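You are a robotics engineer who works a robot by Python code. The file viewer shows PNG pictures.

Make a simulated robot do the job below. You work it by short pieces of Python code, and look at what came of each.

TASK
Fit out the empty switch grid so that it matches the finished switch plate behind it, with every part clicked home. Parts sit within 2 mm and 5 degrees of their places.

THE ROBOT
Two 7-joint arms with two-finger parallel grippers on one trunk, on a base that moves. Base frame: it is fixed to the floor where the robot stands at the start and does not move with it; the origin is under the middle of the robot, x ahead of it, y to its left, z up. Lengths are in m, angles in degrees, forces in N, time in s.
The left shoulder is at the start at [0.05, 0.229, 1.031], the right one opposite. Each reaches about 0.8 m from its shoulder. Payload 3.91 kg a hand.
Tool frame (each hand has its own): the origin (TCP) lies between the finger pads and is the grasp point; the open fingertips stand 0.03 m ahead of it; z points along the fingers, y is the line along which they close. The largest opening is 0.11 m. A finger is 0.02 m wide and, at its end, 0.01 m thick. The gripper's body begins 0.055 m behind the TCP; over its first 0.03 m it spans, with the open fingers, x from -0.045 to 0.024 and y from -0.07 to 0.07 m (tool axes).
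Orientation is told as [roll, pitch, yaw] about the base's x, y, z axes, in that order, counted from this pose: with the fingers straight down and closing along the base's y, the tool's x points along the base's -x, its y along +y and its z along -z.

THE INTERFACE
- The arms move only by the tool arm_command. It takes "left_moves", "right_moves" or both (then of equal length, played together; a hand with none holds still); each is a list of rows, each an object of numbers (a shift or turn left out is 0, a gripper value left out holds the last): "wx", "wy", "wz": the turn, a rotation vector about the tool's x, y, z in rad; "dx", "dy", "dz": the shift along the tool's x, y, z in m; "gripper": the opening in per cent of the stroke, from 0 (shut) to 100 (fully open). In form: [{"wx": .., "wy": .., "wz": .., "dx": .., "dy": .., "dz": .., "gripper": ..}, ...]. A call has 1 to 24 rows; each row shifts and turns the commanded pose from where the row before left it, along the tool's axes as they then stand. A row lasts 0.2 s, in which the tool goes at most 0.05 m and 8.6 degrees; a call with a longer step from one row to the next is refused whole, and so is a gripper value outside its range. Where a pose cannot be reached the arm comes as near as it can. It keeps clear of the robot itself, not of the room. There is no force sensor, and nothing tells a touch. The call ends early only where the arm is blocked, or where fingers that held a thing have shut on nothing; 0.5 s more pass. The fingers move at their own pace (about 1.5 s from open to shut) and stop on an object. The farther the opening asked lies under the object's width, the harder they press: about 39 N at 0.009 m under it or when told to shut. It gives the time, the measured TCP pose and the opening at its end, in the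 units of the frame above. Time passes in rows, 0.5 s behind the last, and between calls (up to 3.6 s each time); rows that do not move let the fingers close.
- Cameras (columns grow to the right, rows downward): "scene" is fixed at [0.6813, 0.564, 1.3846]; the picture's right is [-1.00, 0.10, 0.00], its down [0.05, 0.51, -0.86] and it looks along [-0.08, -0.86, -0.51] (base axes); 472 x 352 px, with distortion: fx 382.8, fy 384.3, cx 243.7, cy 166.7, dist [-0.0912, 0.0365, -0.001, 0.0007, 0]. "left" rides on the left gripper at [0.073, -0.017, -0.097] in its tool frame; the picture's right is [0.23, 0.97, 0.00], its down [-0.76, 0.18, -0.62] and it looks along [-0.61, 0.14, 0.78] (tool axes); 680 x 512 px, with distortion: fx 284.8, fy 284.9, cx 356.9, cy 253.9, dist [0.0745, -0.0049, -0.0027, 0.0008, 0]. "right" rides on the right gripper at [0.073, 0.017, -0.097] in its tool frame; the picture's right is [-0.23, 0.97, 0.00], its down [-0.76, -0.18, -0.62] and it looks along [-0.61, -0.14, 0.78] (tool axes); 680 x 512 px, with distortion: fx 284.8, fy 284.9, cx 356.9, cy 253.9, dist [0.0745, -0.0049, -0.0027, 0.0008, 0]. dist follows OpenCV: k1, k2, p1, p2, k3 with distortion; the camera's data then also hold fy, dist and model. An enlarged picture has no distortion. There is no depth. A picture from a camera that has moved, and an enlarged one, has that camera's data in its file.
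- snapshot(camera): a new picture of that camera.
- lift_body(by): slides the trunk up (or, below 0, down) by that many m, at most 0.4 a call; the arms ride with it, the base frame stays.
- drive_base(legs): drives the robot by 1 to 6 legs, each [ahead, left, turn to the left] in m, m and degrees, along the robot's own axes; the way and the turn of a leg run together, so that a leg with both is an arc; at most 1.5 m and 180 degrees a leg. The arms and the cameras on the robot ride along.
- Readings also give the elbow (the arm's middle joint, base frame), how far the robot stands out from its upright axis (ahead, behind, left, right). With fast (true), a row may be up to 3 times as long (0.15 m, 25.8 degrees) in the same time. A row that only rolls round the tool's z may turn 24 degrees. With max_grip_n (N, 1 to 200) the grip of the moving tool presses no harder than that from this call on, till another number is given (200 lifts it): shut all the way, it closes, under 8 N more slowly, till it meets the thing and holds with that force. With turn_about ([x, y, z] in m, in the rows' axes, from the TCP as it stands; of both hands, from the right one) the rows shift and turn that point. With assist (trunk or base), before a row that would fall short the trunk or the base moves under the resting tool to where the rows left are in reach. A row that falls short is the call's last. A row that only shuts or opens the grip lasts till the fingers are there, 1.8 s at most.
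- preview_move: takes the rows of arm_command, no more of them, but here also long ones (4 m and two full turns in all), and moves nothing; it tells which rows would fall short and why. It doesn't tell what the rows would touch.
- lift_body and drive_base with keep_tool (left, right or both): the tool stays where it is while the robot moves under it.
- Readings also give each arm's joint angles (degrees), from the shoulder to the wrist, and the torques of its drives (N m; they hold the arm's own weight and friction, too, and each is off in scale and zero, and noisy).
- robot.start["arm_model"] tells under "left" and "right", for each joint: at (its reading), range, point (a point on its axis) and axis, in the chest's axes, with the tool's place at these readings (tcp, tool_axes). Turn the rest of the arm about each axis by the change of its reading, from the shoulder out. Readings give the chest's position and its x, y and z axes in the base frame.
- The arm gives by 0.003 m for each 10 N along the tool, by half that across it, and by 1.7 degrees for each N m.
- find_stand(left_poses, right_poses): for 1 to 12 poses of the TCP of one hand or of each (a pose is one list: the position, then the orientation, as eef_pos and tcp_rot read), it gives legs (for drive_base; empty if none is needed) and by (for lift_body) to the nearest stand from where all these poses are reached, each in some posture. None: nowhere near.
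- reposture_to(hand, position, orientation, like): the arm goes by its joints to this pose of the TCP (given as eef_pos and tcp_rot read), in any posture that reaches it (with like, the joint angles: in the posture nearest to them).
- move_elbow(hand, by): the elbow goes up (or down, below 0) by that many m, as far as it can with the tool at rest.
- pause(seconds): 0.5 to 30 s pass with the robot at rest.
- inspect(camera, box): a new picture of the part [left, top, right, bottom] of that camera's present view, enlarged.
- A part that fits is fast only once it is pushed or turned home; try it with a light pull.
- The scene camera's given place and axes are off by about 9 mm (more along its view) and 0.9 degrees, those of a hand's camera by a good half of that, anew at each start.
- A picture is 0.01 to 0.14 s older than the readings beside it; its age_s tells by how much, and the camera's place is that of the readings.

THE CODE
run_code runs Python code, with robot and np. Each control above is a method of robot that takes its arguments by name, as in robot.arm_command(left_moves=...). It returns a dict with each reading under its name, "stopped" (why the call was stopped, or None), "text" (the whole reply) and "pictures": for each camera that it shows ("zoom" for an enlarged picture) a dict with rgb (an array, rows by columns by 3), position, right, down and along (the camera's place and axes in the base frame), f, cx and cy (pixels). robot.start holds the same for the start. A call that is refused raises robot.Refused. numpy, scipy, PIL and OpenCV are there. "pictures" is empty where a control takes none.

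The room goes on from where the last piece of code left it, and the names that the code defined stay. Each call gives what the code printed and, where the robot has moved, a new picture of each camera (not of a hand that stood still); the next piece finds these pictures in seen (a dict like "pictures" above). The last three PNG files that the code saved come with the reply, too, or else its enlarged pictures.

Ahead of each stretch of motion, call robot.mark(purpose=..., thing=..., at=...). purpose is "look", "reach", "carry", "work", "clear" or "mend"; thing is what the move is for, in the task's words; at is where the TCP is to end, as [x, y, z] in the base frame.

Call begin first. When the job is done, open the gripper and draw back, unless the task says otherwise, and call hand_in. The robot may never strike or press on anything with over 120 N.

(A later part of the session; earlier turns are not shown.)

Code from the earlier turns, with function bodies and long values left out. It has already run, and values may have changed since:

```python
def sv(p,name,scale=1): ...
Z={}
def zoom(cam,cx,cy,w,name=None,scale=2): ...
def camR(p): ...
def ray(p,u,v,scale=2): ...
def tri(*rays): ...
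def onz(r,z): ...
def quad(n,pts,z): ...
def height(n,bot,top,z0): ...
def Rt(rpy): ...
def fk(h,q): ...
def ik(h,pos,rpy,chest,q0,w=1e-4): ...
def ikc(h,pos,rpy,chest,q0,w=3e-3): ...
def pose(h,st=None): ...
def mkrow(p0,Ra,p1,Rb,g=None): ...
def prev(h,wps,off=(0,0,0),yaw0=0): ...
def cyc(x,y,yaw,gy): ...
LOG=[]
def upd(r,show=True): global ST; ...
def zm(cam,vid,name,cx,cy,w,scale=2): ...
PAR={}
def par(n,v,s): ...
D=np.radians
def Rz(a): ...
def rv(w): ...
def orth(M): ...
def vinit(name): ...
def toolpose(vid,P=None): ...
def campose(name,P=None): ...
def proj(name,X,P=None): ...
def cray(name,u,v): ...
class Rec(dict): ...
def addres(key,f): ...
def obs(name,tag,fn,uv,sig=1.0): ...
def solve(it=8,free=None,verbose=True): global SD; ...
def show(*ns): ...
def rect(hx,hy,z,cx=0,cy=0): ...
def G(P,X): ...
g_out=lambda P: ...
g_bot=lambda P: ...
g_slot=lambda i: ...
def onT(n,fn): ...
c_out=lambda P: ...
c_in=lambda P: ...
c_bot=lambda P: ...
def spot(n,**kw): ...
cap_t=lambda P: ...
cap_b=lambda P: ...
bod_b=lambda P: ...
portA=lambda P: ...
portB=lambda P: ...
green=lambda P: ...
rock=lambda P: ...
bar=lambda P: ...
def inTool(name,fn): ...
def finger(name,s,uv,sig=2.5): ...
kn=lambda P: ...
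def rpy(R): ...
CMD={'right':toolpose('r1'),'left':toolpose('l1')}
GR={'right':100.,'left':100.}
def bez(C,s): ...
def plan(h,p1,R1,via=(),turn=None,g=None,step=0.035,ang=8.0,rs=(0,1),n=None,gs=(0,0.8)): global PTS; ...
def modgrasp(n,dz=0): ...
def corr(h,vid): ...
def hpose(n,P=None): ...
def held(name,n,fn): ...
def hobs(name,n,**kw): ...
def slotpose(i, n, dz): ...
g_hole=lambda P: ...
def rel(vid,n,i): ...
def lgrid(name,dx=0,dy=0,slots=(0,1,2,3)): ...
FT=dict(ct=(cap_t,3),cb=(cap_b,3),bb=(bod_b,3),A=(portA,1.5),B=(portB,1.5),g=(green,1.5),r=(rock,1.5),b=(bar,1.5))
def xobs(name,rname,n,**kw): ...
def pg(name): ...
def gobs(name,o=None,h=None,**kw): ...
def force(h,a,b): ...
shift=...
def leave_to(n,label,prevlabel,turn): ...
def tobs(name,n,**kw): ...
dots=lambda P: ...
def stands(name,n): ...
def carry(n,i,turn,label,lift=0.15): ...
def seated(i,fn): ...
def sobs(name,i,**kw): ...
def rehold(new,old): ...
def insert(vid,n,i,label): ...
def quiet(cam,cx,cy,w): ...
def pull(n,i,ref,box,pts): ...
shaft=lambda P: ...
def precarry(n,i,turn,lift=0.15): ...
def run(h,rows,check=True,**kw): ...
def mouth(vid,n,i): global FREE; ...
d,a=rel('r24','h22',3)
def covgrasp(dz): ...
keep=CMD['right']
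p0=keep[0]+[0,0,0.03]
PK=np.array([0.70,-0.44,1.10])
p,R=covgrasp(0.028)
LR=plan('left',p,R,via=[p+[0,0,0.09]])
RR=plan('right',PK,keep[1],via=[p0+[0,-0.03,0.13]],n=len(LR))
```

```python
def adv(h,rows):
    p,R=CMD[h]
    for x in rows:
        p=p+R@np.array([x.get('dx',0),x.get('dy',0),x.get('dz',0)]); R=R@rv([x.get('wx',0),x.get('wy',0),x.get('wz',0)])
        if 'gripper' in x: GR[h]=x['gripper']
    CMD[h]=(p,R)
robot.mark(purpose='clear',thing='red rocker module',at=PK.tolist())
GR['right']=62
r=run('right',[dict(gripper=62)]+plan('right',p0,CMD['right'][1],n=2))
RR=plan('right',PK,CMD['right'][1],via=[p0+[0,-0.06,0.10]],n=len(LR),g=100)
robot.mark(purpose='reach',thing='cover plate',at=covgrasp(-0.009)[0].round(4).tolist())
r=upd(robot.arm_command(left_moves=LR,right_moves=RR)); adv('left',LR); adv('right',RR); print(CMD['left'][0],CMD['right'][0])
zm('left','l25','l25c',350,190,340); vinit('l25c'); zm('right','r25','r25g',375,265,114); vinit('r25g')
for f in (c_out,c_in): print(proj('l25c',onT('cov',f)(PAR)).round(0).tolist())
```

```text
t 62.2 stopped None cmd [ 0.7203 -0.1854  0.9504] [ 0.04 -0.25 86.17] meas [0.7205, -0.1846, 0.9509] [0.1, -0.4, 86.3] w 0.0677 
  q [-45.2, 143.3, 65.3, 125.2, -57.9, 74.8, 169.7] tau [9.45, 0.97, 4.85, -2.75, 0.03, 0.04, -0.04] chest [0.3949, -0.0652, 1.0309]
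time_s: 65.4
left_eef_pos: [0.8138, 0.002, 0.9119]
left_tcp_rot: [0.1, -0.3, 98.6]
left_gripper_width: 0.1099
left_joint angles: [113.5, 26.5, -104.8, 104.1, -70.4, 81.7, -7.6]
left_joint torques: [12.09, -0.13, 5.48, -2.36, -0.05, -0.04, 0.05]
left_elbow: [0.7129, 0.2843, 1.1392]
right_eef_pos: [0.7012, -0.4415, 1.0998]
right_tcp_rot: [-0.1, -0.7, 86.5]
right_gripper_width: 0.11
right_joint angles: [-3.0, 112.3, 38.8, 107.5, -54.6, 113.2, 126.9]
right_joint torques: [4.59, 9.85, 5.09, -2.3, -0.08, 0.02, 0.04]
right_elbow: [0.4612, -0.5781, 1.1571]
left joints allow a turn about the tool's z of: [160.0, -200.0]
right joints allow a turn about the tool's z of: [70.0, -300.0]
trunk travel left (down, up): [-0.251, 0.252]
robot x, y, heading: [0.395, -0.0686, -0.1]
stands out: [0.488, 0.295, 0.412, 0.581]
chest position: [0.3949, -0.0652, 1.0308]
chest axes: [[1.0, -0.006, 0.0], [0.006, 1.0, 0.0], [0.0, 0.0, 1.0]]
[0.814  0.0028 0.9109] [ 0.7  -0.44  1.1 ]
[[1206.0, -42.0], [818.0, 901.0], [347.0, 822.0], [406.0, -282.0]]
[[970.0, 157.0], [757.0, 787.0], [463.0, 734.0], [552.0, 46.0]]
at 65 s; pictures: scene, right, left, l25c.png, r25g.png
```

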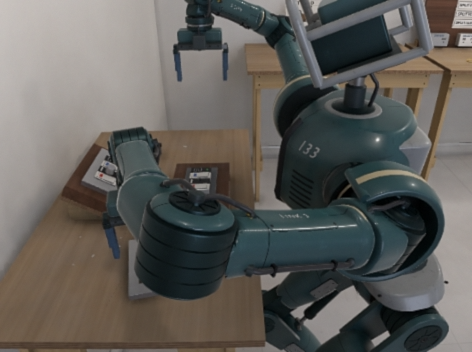

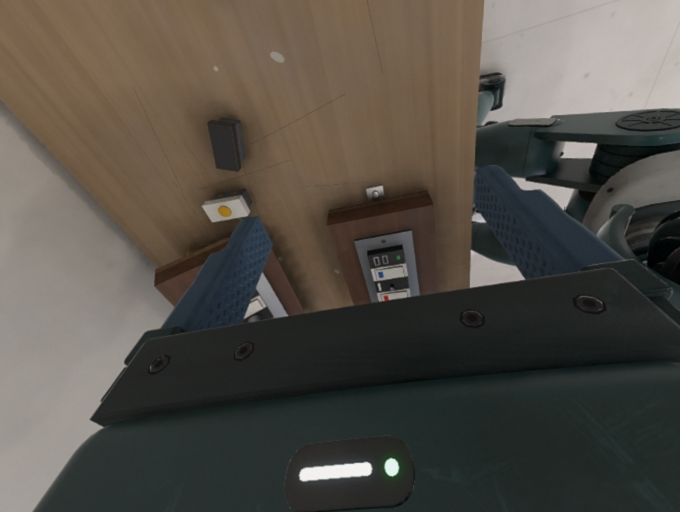

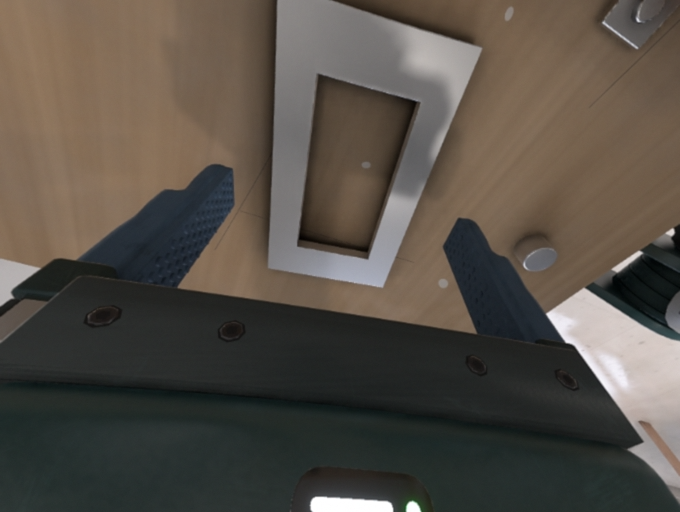

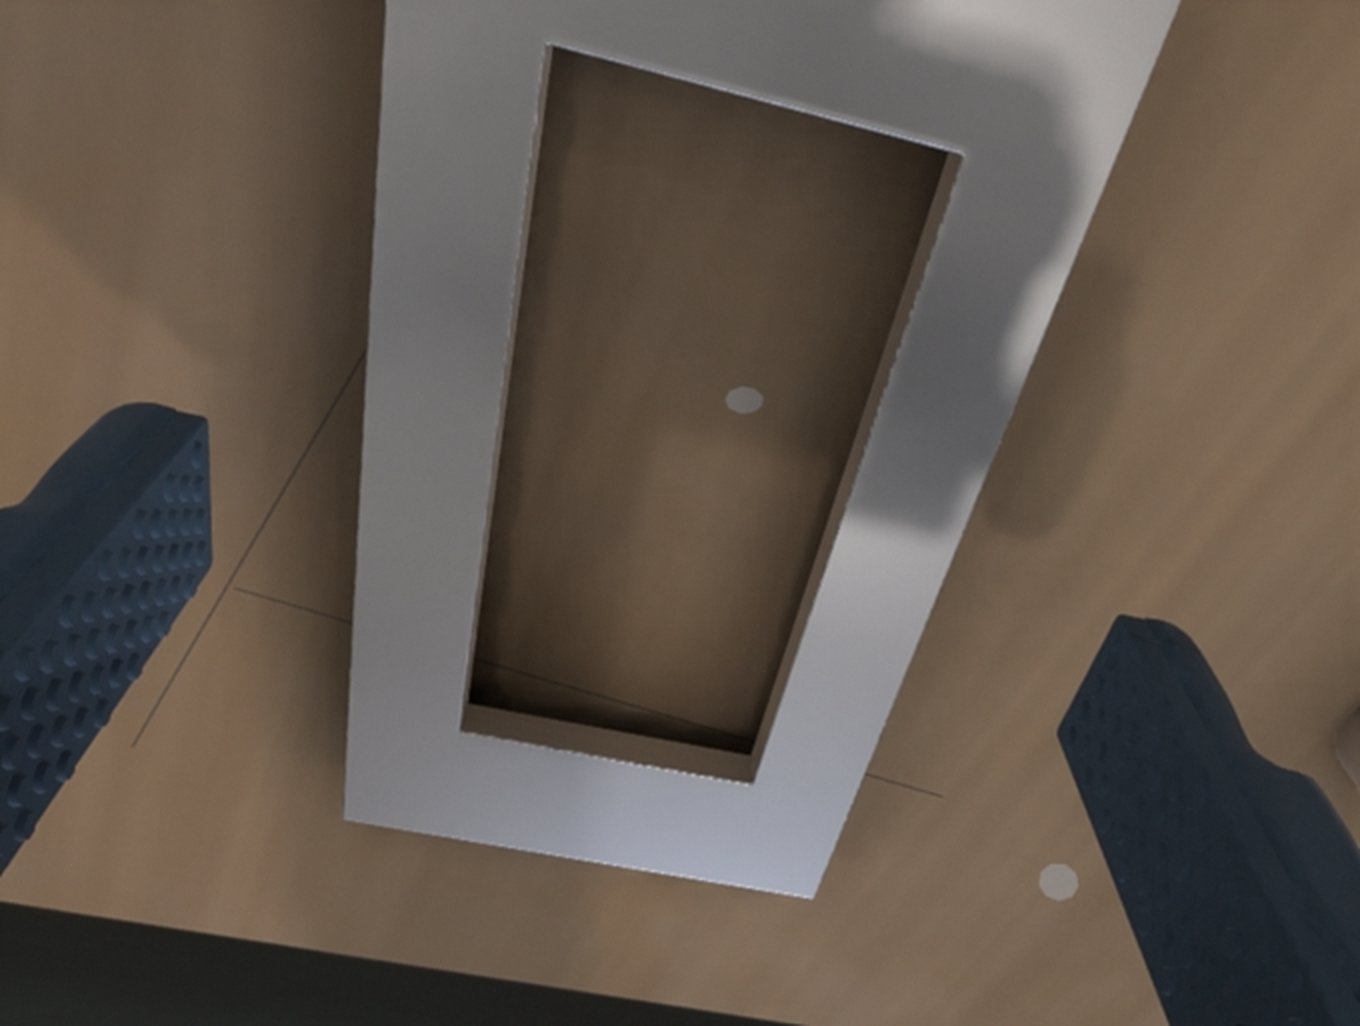

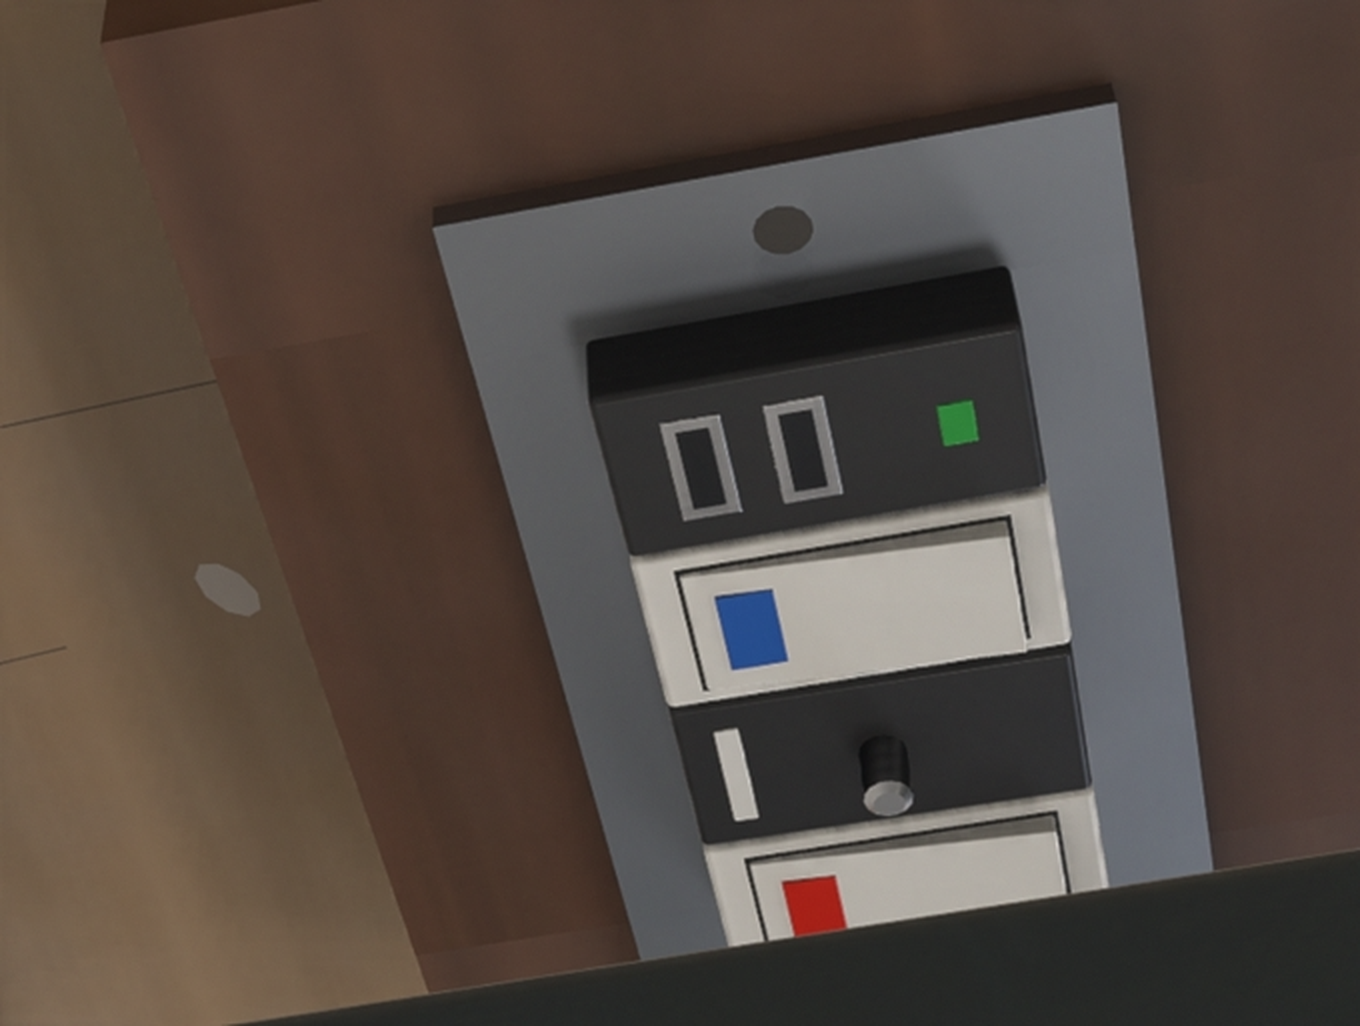

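```python
FT['co']=(c_out,1.5);FT['ci']=(c_in,1.5)
tobs('l25c','cov',co=[None,(815,899),(344,820),None],ci=[(963,153),(754,784),(460,731),(547,44)])
spot('s2',l25c=(744,400));spot('sa',l25c=(944,797));spot('sb',l25c=(235,589));spot('s7',l25c=(1058,882),l1k=(1018,908))
gobs('r25g',o=[(1117,102),None,None,(433,227)],h=[(783,230),None]); obs('r25g','b',g_bot,[(1111,83),None,None,(433,208)],1.5); spot('sg',r25g=(67,647))
sobs('r25g',0,A=[(719,415),(742,512),(683,521),(659,424)],B=[(823,396),(843,493),(784,503),(763,406)],g=[(973,400),(979,440),(944,446),(936,406)],cb=[(1009,265),None,None,(586,341)])
sobs('r25g',1,r=[(1011,515),(1031,638),(704,691),(674,572)]); sobs('r25g',2,b=[(738,728),(760,818),(735,822),(713,731)],s=[(888,800)]); sobs('r25g',3,r=[(1058,811),None,None,(745,858)])
solve(2); show('cov','cd','gd','md','seat0','seat1','seat2','seat3'); print(toolpose('l25')[0],CMD['left'][0])
p,R=covgrasp(-0.0095); print(p)
r=run('left',plan('left',p,R,step=0.015)+[dict(gripper=68)])
zm('left','l26','l26c',350,190,380); vinit('l26c')
```

```text
bad: [(('r2d', 'ct'), 1.3), (('l4g', ('h3', 'A')), 1.3), (('p1', ('usb', 'd')), 1.7), (('l18g', ('h17', 's')), 1.6), (('r25g', ('seat', 2, 's')), 1.7)]
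cov [814.15   2.82 153.  ] +- [0.24 0.24 0.92]
cd [43.78 75.69 25.5  51.04 12.26] +- [0.08 0.1  0.07 0.09 0.14]
gd [38.95 69.95 22.16 11.15 25.4   3.86] +- [0.04 0.05 0.02 0.02 0.02 0.15]
md [24.78 12.27 35.38 11.5  21.61 10.82] +- [0.03 0.03 0.11 0.1  0.05 0.05]
seat0 [  0.21   0.   -23.4    4.5   -1.05   3.66] +- [0.13 0.16 0.17 4.12 3.51 1.36]
seat1 [  0.15  -0.11 -23.19   0.45  -0.36  -1.4 ] +- [0.14 0.17 0.2  4.38 3.92 1.67]
seat2 [  0.39   0.02 -23.48   3.34   0.14  -1.08] +- [0.17 0.2  0.25 4.15 3.87 3.31]
seat3 [  0.21  -0.1  -23.42  -0.02   1.21   1.01] +- [0.18 0.27 0.36 4.73 4.37 4.2 ]
[0.8136 0.002  0.9116] [0.814  0.0028 0.9109]
[0.8141 0.0028 0.8733]
t 67.2 stopped None cmd [0.8141 0.0028 0.8733] [ 0.    0.   98.77] meas [0.8144, 0.0019, 0.8738] [0.1, -0.2, 98.5] w 0.0875 
  q [110.6, 26.2, -108.2, 105.4, -74.1, 77.2, -6.7] tau [12.69, -0.59, 5.73, -1.94, 0.08, 0.11, 0.08] chest [0.3968, -0.0654, 1.0297]
at 67 s; pictures: scene, left, l26c.png
```

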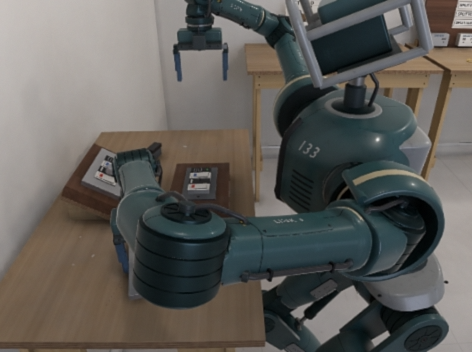

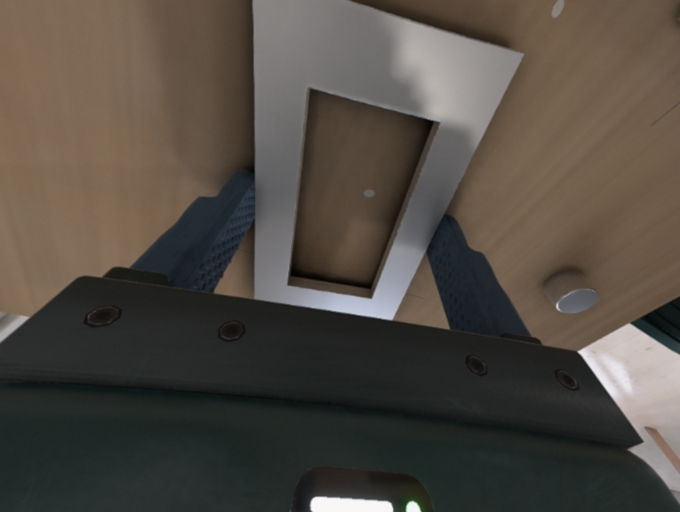

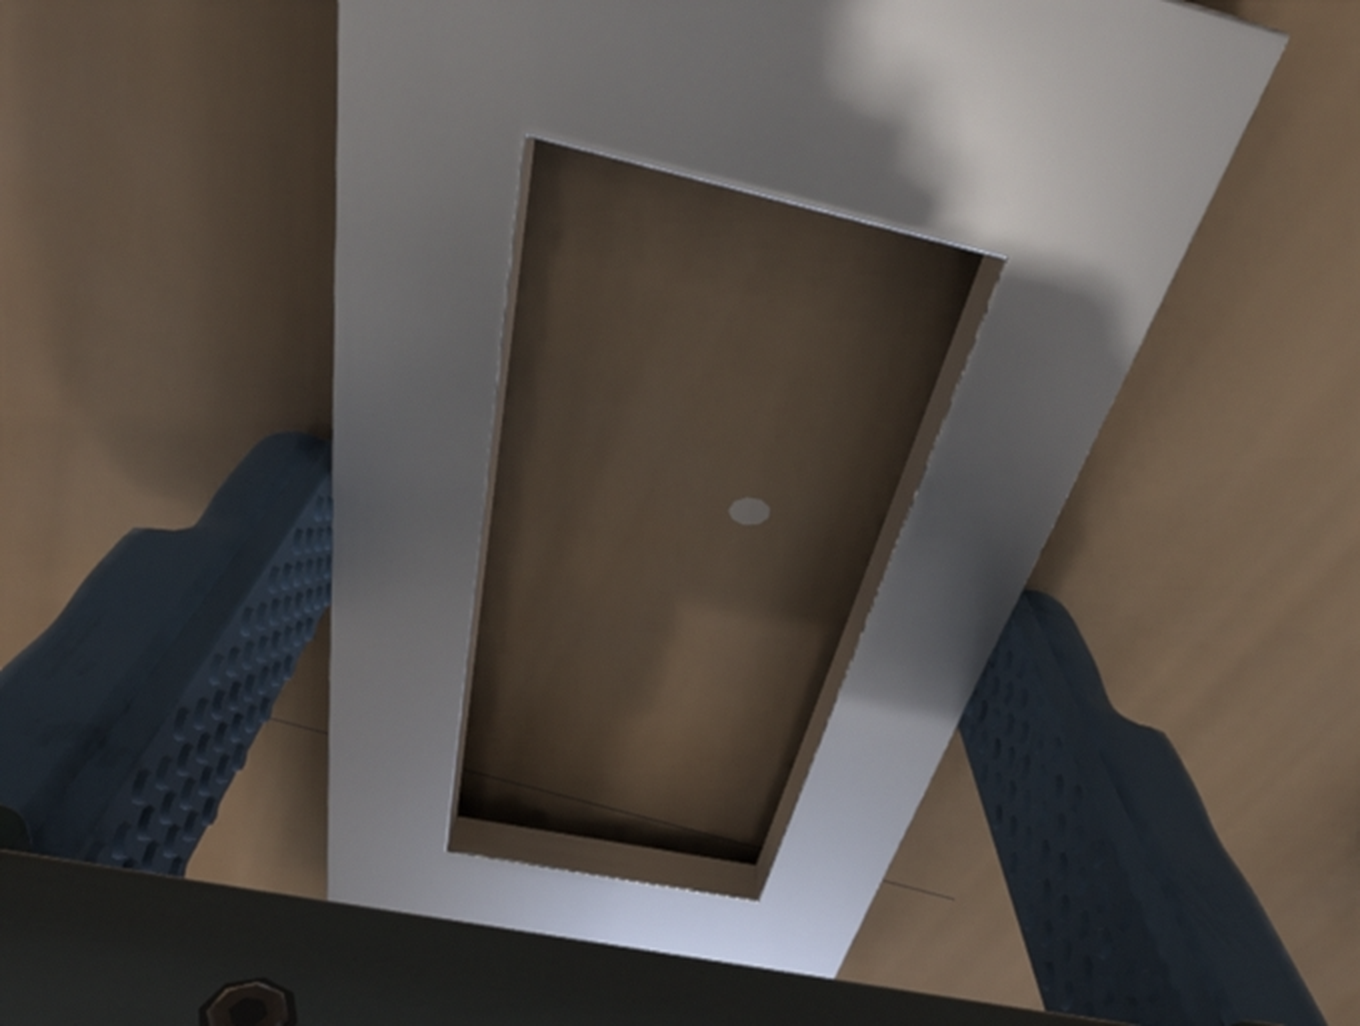

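```python
par('h26',[0,0,0.033,0,0,0],[.002,.0005,.002,D(1),D(1.5),D(.5)])
par('ct',[.0042],.002); c_inb=lambda P:rect(P['cd'][2],P['cd'][3],P['ct'][0]); FT['cib']=(c_inb,1.5)
xobs('l26c','l26c','h26',co=[(1289,38),None,None,None],ci=[(1007,260),(759,901),(447,851),(526,136)],cib=[None,(756,864),(457,815),None])
tobs('l25c','cov',cib=[None,(751,755),(469,702),None]); tobs('l1c','cov',cib=[None,None,(1002,711),(327,665)]); tobs('cover','cov',cib=[(576,152),None,None,(340,192)])
spot('s2',l26c=(749,511));spot('sa',l26c=(955,899))
f26=held('l26c','h26',c_bot); addres(('l26c','stands'),lambda P:(f26(P)[:,2]-P['T'][0])/0.0003)
solve(2); show('h26','ct','cd')
p,R=slotpose(1.5,'h26',0.012); p0=CMD['left'][0]
rows=plan('left',p,R,via=[p0+[0,0,0.15],p+[0,0,0.06]],rs=(0.1,0.9),step=0.025); print(PTS-[0,0,0.033,0])
print(robot.preview_move(left_moves=rows+[dict(dz=0.01)]*3)['text'])
```

```text
bad: [(('r2d', 'ct'), 1.3), (('l4g', ('h3', 'A')), 1.3), (('p1', ('usb', 'd')), 1.7), (('l18g', ('h17', 's')), 1.6), (('r25g', ('seat', 2, 's')), 1.6)]
h26 [ 0.04 -0.04 33.05  2.25  1.87 -3.26] +- [0.17 0.1  0.3  3.21 2.09 1.47]
ct [3.95] +- [0.2]
cd [43.78 75.67 25.51 51.07 12.26] +- [0.08 0.09 0.06 0.08 0.14]
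[[ 0.8139  0.0023  0.8519 98.7664]
 [ 0.8122 -0.0018  0.8747 98.7664]
 [ 0.8084 -0.0108  0.8958 97.9754]
 [ 0.8026 -0.0244  0.9136 96.893 ]
 [ 0.7953 -0.0415  0.9275 95.8082]
 [ 0.787  -0.0609  0.9374 94.7476]
 [ 0.7783 -0.0814  0.9439 93.7142]
 [ 0.7692 -0.1026  0.9474 92.698 ]
 [ 0.7601 -0.124   0.9483 91.6826]
 [ 0.751  -0.1453  0.9468 90.6473]
 [ 0.7421 -0.1664  0.9429 89.5632]
 [ 0.7333 -0.1869  0.9362 88.3856]
 [ 0.7252 -0.2061  0.9258 87.0288]
 [ 0.7188 -0.221   0.9094 85.888 ]
 [ 0.7177 -0.2236  0.8983 85.888 ]]
every row is in reach
at 67 s; pictures: scene
```

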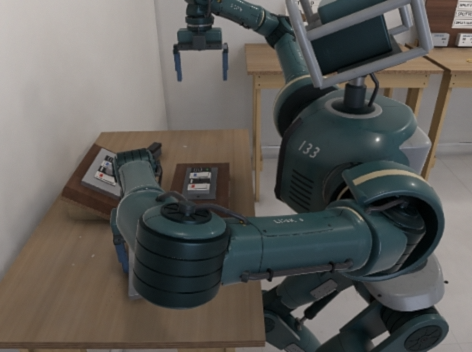

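```python
robot.mark(purpose='carry',thing='cover plate to the switch grid',at=slotpose(1.5,'h26',-0.004)[0].round(4).tolist())
r=run('left',rows,check=False); FREE=LOG[-1]
zm('left','l27','l27c',350,190,380); vinit('l27c'); zm('right','r27','r27g',375,265,114); vinit('r27g')
```

```text
t 70.6 stopped None cmd [ 0.7177 -0.2236  0.9313] [ 0.13 -0.11 85.89] meas [0.7186, -0.224, 0.9315] [0.4, -0.1, 85.9] w 0.0875 
  q [115.5, -12.5, -96.6, 83.7, -63.4, 81.6, -1.0] tau [10.96, 3.83, 5.51, -2.66, 0.0, -0.01, 0.1] chest [0.3969, -0.0654, 1.0295]
at 71 s; pictures: scene, left, l27c.png, r27g.png
```

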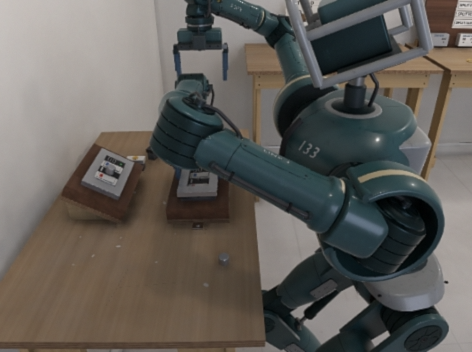

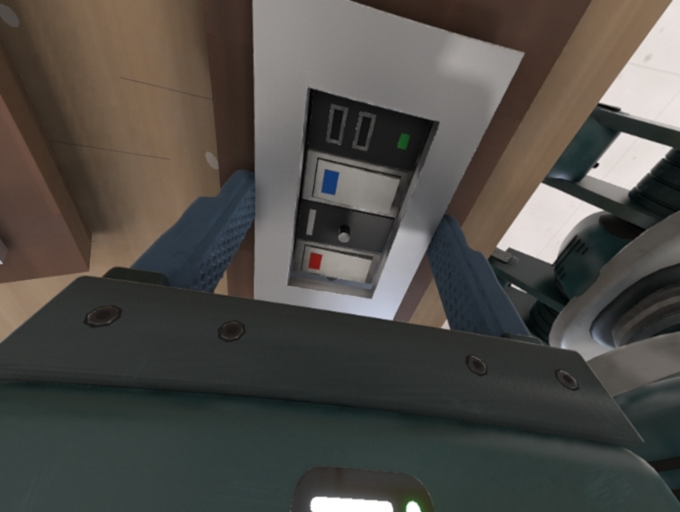

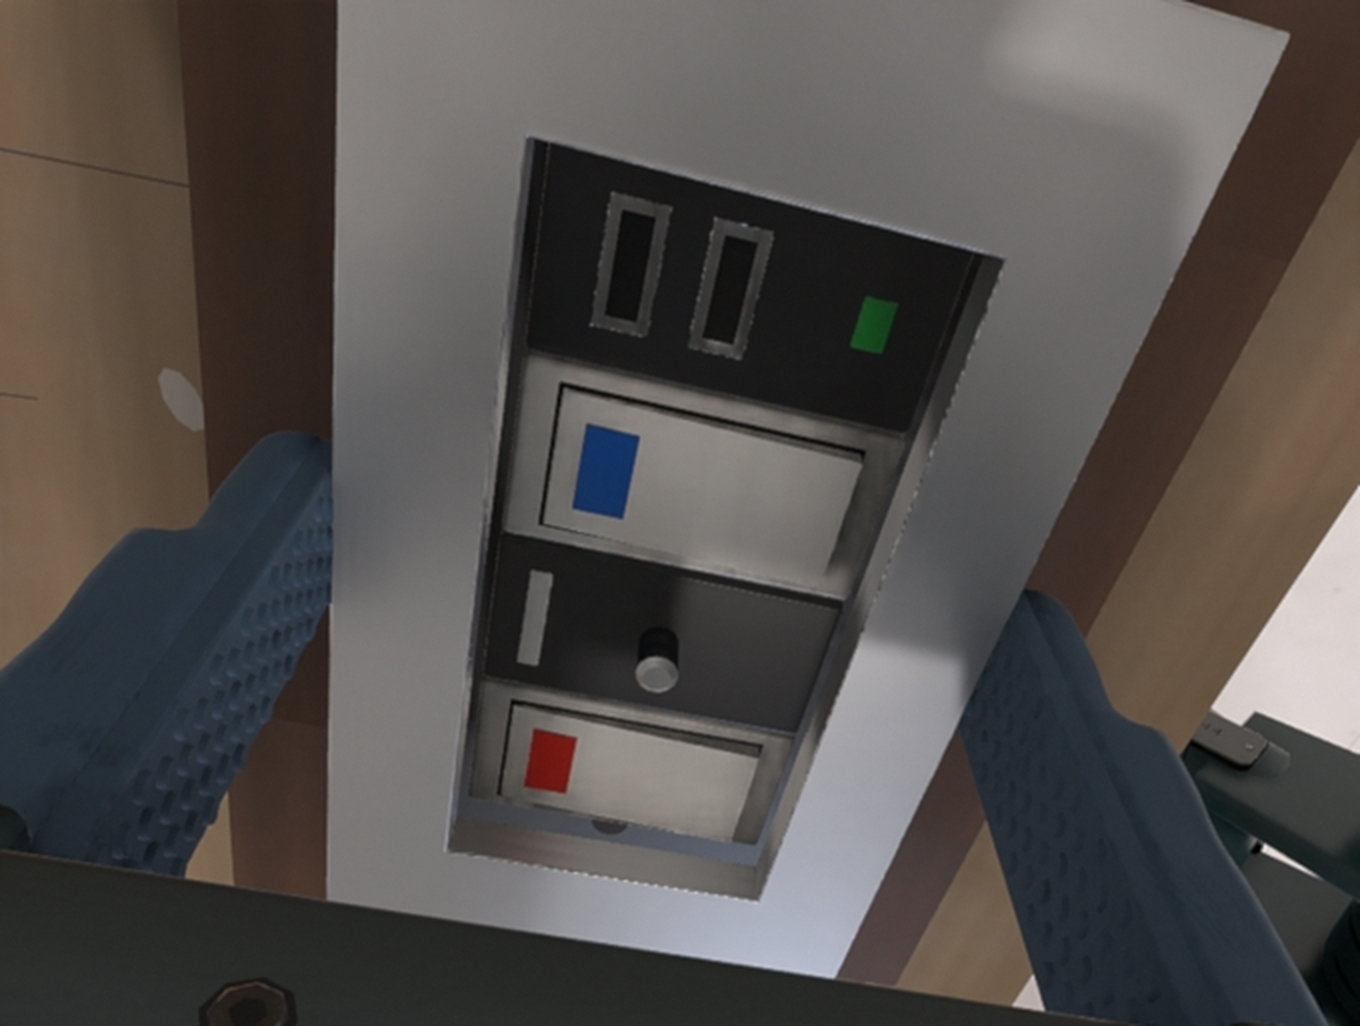

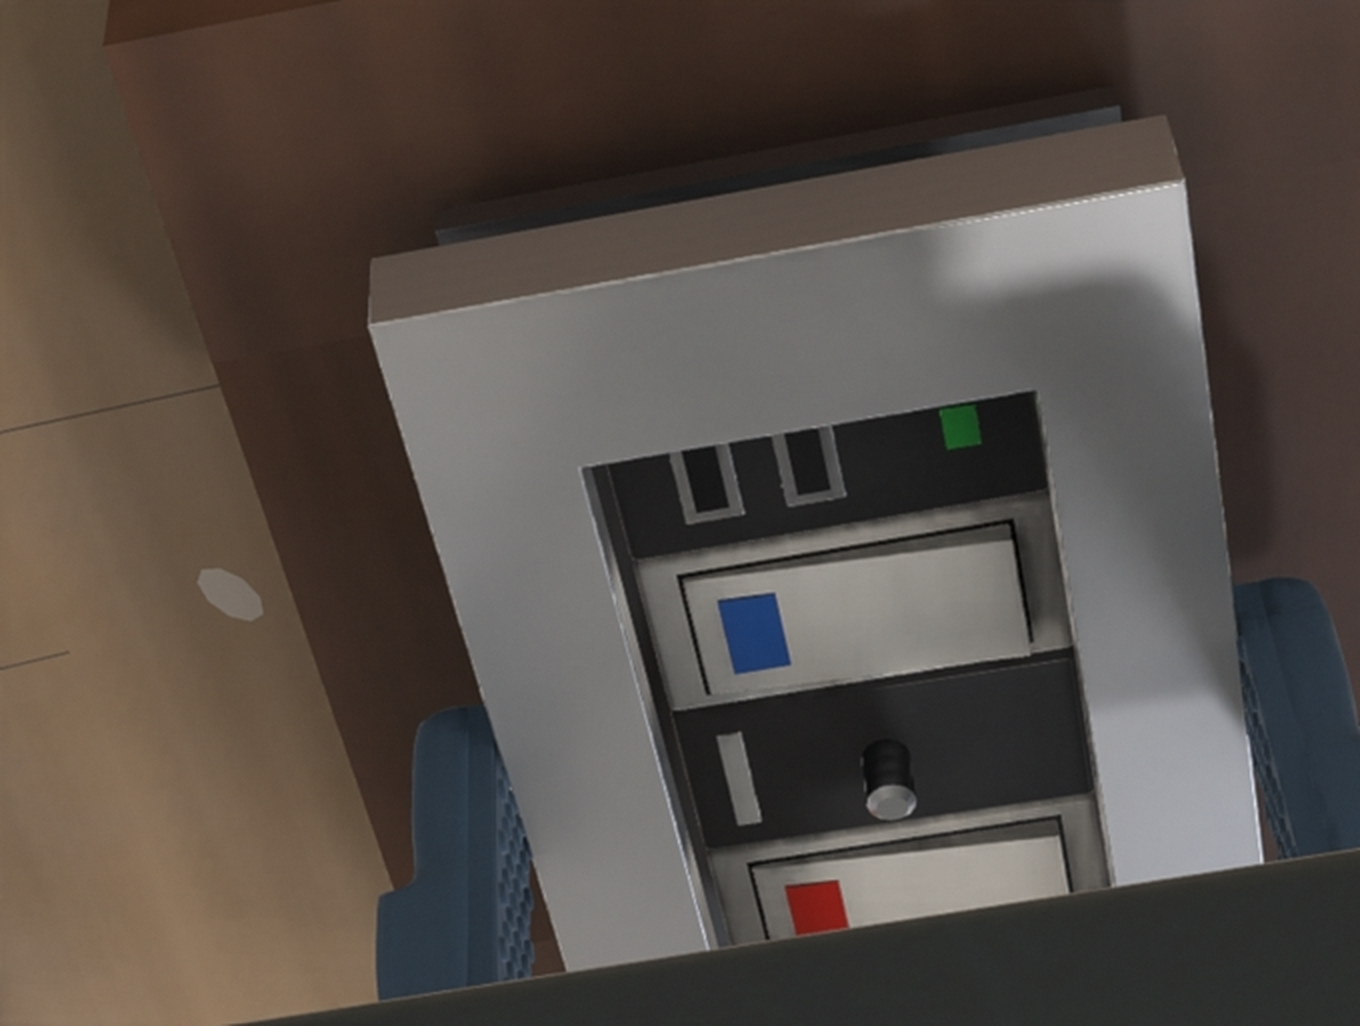

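```python
rehold('h27','h26'); FT['cbo']=(c_bot,1.5)
xobs('l27c','l27c','h27',co=[(1289,38),None,None,None],ci=[(1006,260),(759,901),(447,851),(526,136)])
sobs('l27c',0,A=[(672,206),(646,336),(589,325),(611,192)],B=[(774,230),(741,358),(686,347),(713,217)],g=[(897,304),(881,354),(850,348),(865,295)])
sobs('l27c',1,r=[(868,449),None,(539,524),(561,381)]); sobs('l27c',2,b=[(553,573),(537,666),(516,663),(531,570)],s=[(656,675)]); sobs('l27c',3,r=[(763,744),None,(497,796),(512,701)]); spot('sg',l27c=(37,398))
gobs('r27g',o=[(1120,106),None,None,(436,231)]); spot('sg',r27g=(70,652))
sobs('r27g',0,A=[None,(745,515),(686,525),None],B=[None,(846,496),(787,506),None]); sobs('r27g',1,r=[(1014,519),(1034,642),(707,695),(677,576)]); sobs('r27g',2,b=[(741,732),(763,822),(738,826),(716,735)]); sobs('r27g',3,r=[(1061,815),None,None,(748,863)])
xobs('r27g','l27c','h27',co=[(1186,180),None,None,(368,325)],ci=[(1037,390),None,None,(579,467)],cbo=[(1167,114),None,None,(371,260)])
solve(2); show('h27'); rel('l27','h27',1.5); print(CMD['left'][0],slotpose(1.5,'h27',0.012)[0])
```

```text
bad: [(('r2d', 'ct'), 1.3), (('l4g', ('h3', 'A')), 1.3), (('p1', ('usb', 'd')), 1.7), (('l18g', ('h17', 's')), 1.7), (('r25g', ('seat', 2, 's')), 1.5)]
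h27 [ 0.   -0.09 33.1   2.19 -0.69 -3.84] +- [0.15 0.1  0.21 3.01 2.57 1.39]
underside in slot frame mm [ 0.86  0.12 11.41] rot [0.17 0.21 0.09] tool [ 0.7186 -0.2236  0.9308] [ 0.33 -0.13 85.93]
[ 0.7177 -0.2236  0.9313] [ 0.7176 -0.2236  0.9314]
at 71 s; pictures: none, as the robot has not moved
```

```python
pm,Rm=toolpose('l27'); CMD['left']=((CMD['left'][0]+pm)/2,orth(CMD['left'][1]+Rm))
p,R=slotpose(1.5,'h27',0.003); p0=CMD['left'][0]
r=run('left',plan('left',p,R,via=[[p[0],p[1],p0[2]]],n=3)); f=force('left',FREE,r); print(f)
if r['left_eef_pos'][2]-p[2]<0.0025 and f[2]<5:
    robot.mark(purpose='work',thing='cover plate, click home',at=slotpose(1.5,'h27',-0.004)[0].round(4).tolist())
    p,R=slotpose(1.5,'h27',-0.010)
    r=run('left',plan('left',p,R,step=0.004)); print(force('left',FREE,r))
zm('left','l28','l28c',350,190,380); vinit('l28c'); zm('right','r28','r28g',375,265,114); vinit('r28g')
```

```text
t 71.5 stopped None cmd [ 0.7176 -0.2236  0.9224] [ 0.13  0.04 85.85] meas [0.7181, -0.224, 0.9221] [0.3, -0.1, 85.9] w 0.0875 
  q [115.6, -12.8, -98.1, 84.3, -63.1, 79.8, -0.9] tau [10.69, 3.31, 5.22, -3.06, -0.04, -0.01, 0.15] chest [0.3956, -0.0659, 1.0314]
[-0.41  0.63  0.89 -0.09 -0.02 -0.05]
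t 72.7 stopped None cmd [ 0.7176 -0.2236  0.9094] [ 0.13  0.04 85.85] meas [0.7179, -0.2238, 0.9155] [0.1, 0.0, 85.9] w 0.0875 
  q [115.0, -13.0, -98.8, 84.7, -63.9, 79.0, -0.6] tau [6.44, -0.62, 1.95, -0.79, 0.68, -0.12, 0.09] chest [0.3952, -0.0656, 1.0316]
[ 2.73  1.49 14.81 -0.17 -0.13 -0.02]
at 73 s; pictures: scene, left, l28c.png, r28g.png
```

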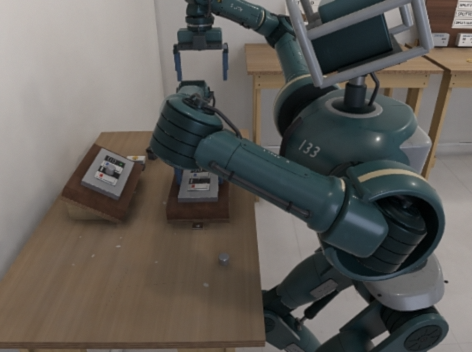

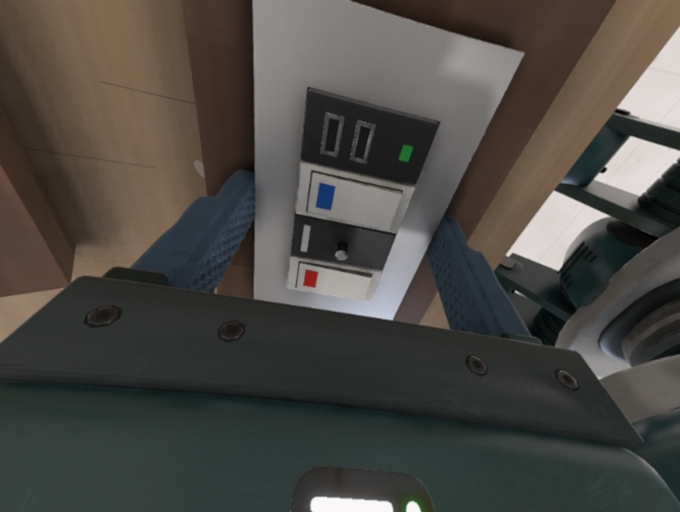

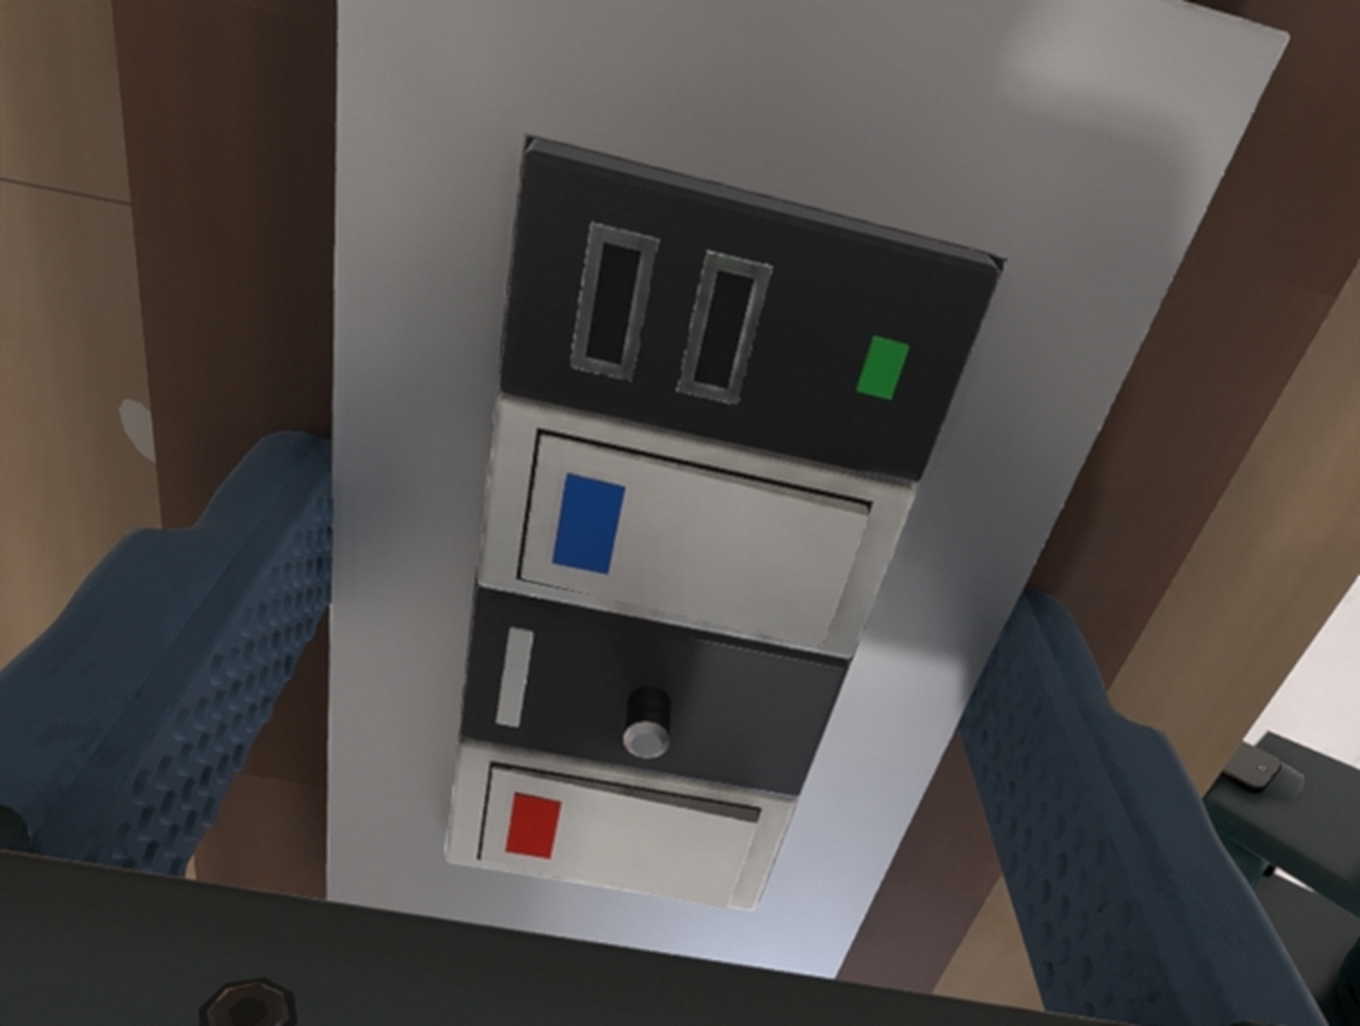

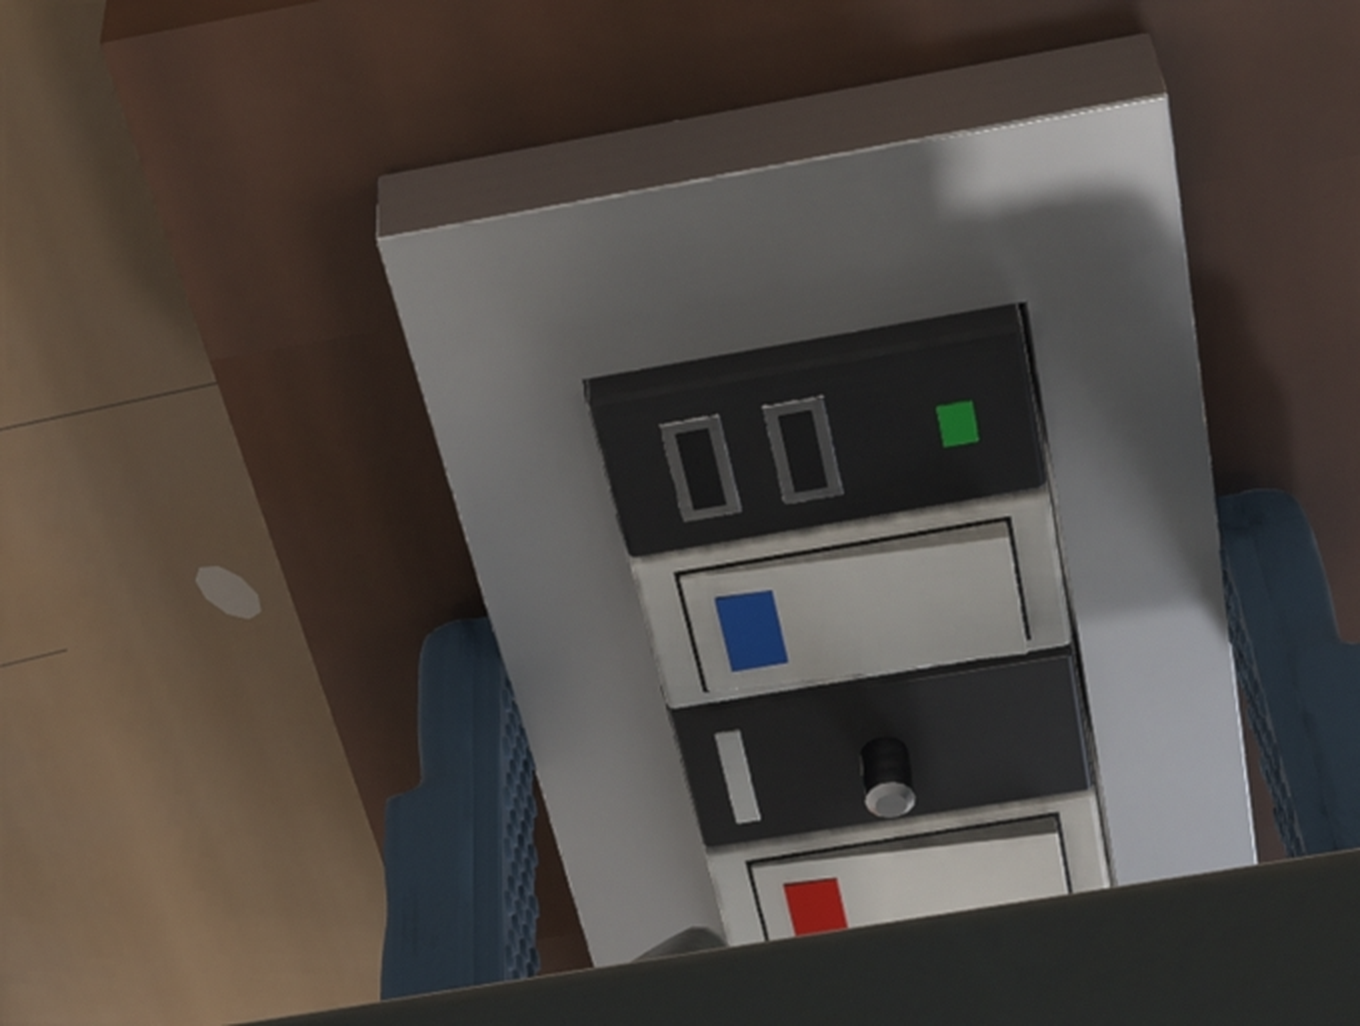

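```python
sobs('l28c',0,A=[(659,239),(631,380),(569,367),(592,222)],B=[(773,266),(738,404),(676,391),(707,250)],g=[(909,345),(891,399),(857,392),(873,336)])
sobs('l28c',1,r=[(873,502),None,(517,579),(538,428)]); sobs('l28c',2,b=[(533,631),(518,726),(496,723),(510,627)],s=[(647,742)]); sobs('l28c',3,r=[(761,808),None,(477,860),(490,763)])
spot('sg',r28g=(67,650))
sobs('r28g',0,A=[(719,415),(742,513),(683,522),(659,425)],B=[(823,396),(843,494),(784,504),(763,406)]); sobs('r28g',1,r=[(1011,516),(1031,640),(704,693),(674,573)]); sobs('r28g',2,b=[(739,730),(761,820),(736,824),(714,733)]); sobs('r28g',3,r=[(1059,814),None,None,(746,861)])
xobs('r28g','l28c','h27',co=[(1168,95),None,None,(377,239)],ci=[(1027,302),None,None,(582,380)],cbo=[(1149,32),None,None,(379,177)])
solve(2); d,a=rel('l28','h27',1.5)
if d[2]<-0.003:
    p,R=slotpose(1.5,'h27',d[2]+0.0022)
    r=run('left',plan('left',p,R,n=2)); print(force('left',FREE,r))
    Z['tmp']=quiet('left',350,190,380); print([shift('l28c','tmp',q).tolist() for q in [(883,368),(590,525),(533,826)]])
```

```text
bad: [(('r2d', 'ct'), 1.3), (('l4g', ('h3', 'A')), 1.3), (('p1', ('usb', 'd')), 1.7), (('l18g', ('h17', 's')), 1.8), (('r25g', ('seat', 2, 's')), 1.6)]
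underside in slot frame mm [-0.02  0.01 -3.72] rot [ 0.07 -0.05  0.04] tool [ 0.7176 -0.2236  0.9156] [ 0.08 -0.01 85.89]
t 73.4 stopped None cmd [ 0.7176 -0.2235  0.9178] [ 0.13  0.06 85.85] meas [0.7179, -0.2238, 0.9156] [0.1, 0.0, 85.9] w 0.0875 
  q [115.1, -12.9, -98.7, 84.9, -63.8, 79.0, -0.4] tau [12.71, 3.54, 7.56, -2.37, 0.53, 0.05, 0.17] chest [0.396, -0.0661, 1.031]
[ 3.32 -0.32 -6.01 -0.03  0.09 -0.04]
[[0.0, 0.0], [0.0, -0.0], [0.0, 0.0]]
at 73 s; pictures: scene, 199_zoom.png
```

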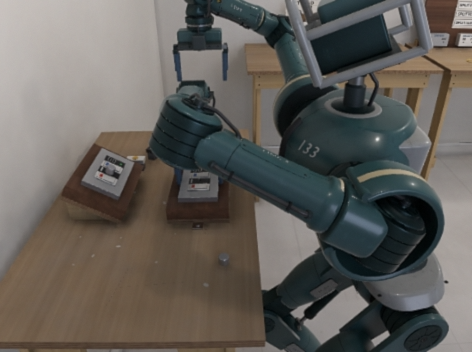

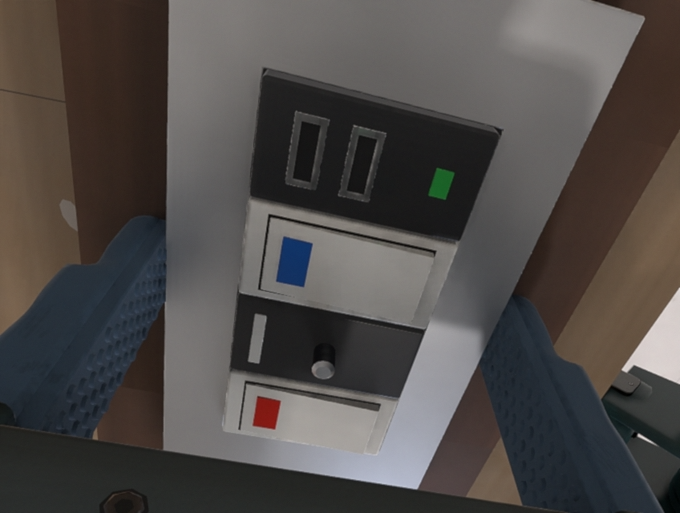

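```python
par('mod',[.92,-.237,.92,0,D(-30),D(-4)],[.05]*3+[.3]*3); par('mk',[0,0,.018],.005)
def onM(i,fn): return lambda P:(fn(P)+[0,(i-1.5)*P['gd'][4],-P['md'][2]])@rv(P['mod'][3:]).T+P['mod'][:3]
mk=onM(2,lambda P:np.array([P['mk']+[0,0,P['md'][2]]]))
obs('model','A',onM(0,portA),[(545,150),(521,195),(481,178),(506,134)],1.5);obs('model','B',onM(0,portB),[(613,179),(590,225),(549,207),(573,163)],1.5);obs('model','g',onM(0,green),[(698,233),(690,252),(666,242),(675,224)],1.5)
obs('model','r',onM(3,rock),[None,(571,520),(323,417),(359,351)],1.5);obs('model','b',onM(2,bar),[(424,283),(392,336),(375,328),(407,277)],1.5);obs('model','k',mk,[(541,276)],2)
obs('r1model','B',onM(0,portB),[(441,666),(554,653),(557,703),(446,716)],1.5);obs('r1model','g',onM(0,green),[(461,543),(508,538),(510,568),(464,573)],1.5);obs('r1model','r',onM(1,rock),[(598,511),(754,492),None,None],1.5);obs('r1model','r3',onM(3,rock),[(991,463),None,None,None],1.5);obs('r1model','k',mk,[(932,652)],2)
obs('r4m','g',onM(0,green),[(185,271),(243,321),(193,343),(134,294)],1.5);obs('r4m','r',onM(1,rock),[(378,406),(540,549),(72,764),None],1.5);obs('r4m','r3',onM(3,rock),[(750,737),None,None,None],1.5);obs('r4m','k',mk,[(396,866)],5)
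solve(8,free=['mod','mk']); show('mod','mk')
def knobgrasp(dz): return np.array([PAR['knob'][0],PAR['knob'][1],PAR['T'][0]+PAR['knob'][2]+0.03+dz]),Rt([0,0,86])
p0=CMD['left'][0]
robot.mark(purpose='clear',thing='cover plate',at=(p0+[0,0,0.03]).round(4).tolist())
GR['left']=95
r=run('left',[dict(gripper=95)]+plan('left',p0+[0,0,0.03],CMD['left'][1],n=2))
p0=CMD['left'][0]; p,R=knobgrasp(0.022)
rows=plan('left',p,R,via=[p0+[0,0.04,0.04],p+[0,-0.01,0.08]],g=40,gs=(0.2,0.9),step=0.03); print(PTS)
robot.mark(purpose='reach',thing='dimmer knob',at=knobgrasp(-0.011)[0].round(4).tolist())
r=run('left',rows)
zm('left','l29','l29k',345,195,160); vinit('l29k'); print(proj('l29k',kn(PAR)))
```

```text
bad: [(('r2d', 'ct'), 1.3), (('l4g', ('h3', 'A')), 1.3), (('p1', ('usb', 'd')), 1.7), (('l18g', ('h17', 's')), 1.8), (('r25g', ('seat', 2, 's')), 1.6)]
mod [ 927.98 -238.    926.51  -13.96 -520.18  -65.95] +- [0.06 0.04 0.05 1.82 3.48 1.27]
mk [ 0.16  0.1  16.45] +- [0.2  0.21 0.32]
t 75.1 stopped None cmd [ 0.7176 -0.2235  0.9478] [ 0.13  0.06 85.85] meas [0.7177, -0.2221, 0.9488] [0.1, 0.1, 86.0] w 0.1041 
  q [117.6, -12.3, -95.6, 83.1, -61.6, 82.6, -1.5] tau [10.83, 3.41, 5.25, -3.38, 0.07, 0.12, 0.06] chest [0.3956, -0.0659, 1.0314]
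[[ 0.7168 -0.2117  0.9565 85.8606]
 [ 0.7128 -0.1845  0.967  85.8796]
 [ 0.7075 -0.156   0.9724 85.8955]
 [ 0.7015 -0.1272  0.9742 85.9101]
 [ 0.6953 -0.0984  0.973  85.9244]
 [ 0.689  -0.0699  0.9685 85.9389]
 [ 0.6828 -0.0424  0.9598 85.9543]
 [ 0.6772 -0.0175  0.9453 85.9714]
 [ 0.6736  0.0003  0.9224 85.9905]
 [ 0.673   0.0041  0.9082 86.    ]]
t 77.5 stopped None cmd [0.673  0.0041 0.9082] [ 0.  0. 86.] meas [0.6724, 0.0035, 0.9093] [-0.2, -0.2, 85.9] w 0.044 
  q [117.3, 29.4, -99.6, 132.2, -69.5, 77.9, 4.8] tau [9.64, -1.14, 4.54, -2.53, 0.04, 0.12, 0.12] chest [0.396, -0.0654, 1.0306]
[[711.3533 492.7141]]
at 78 s; pictures: scene, left, l29k.png
```

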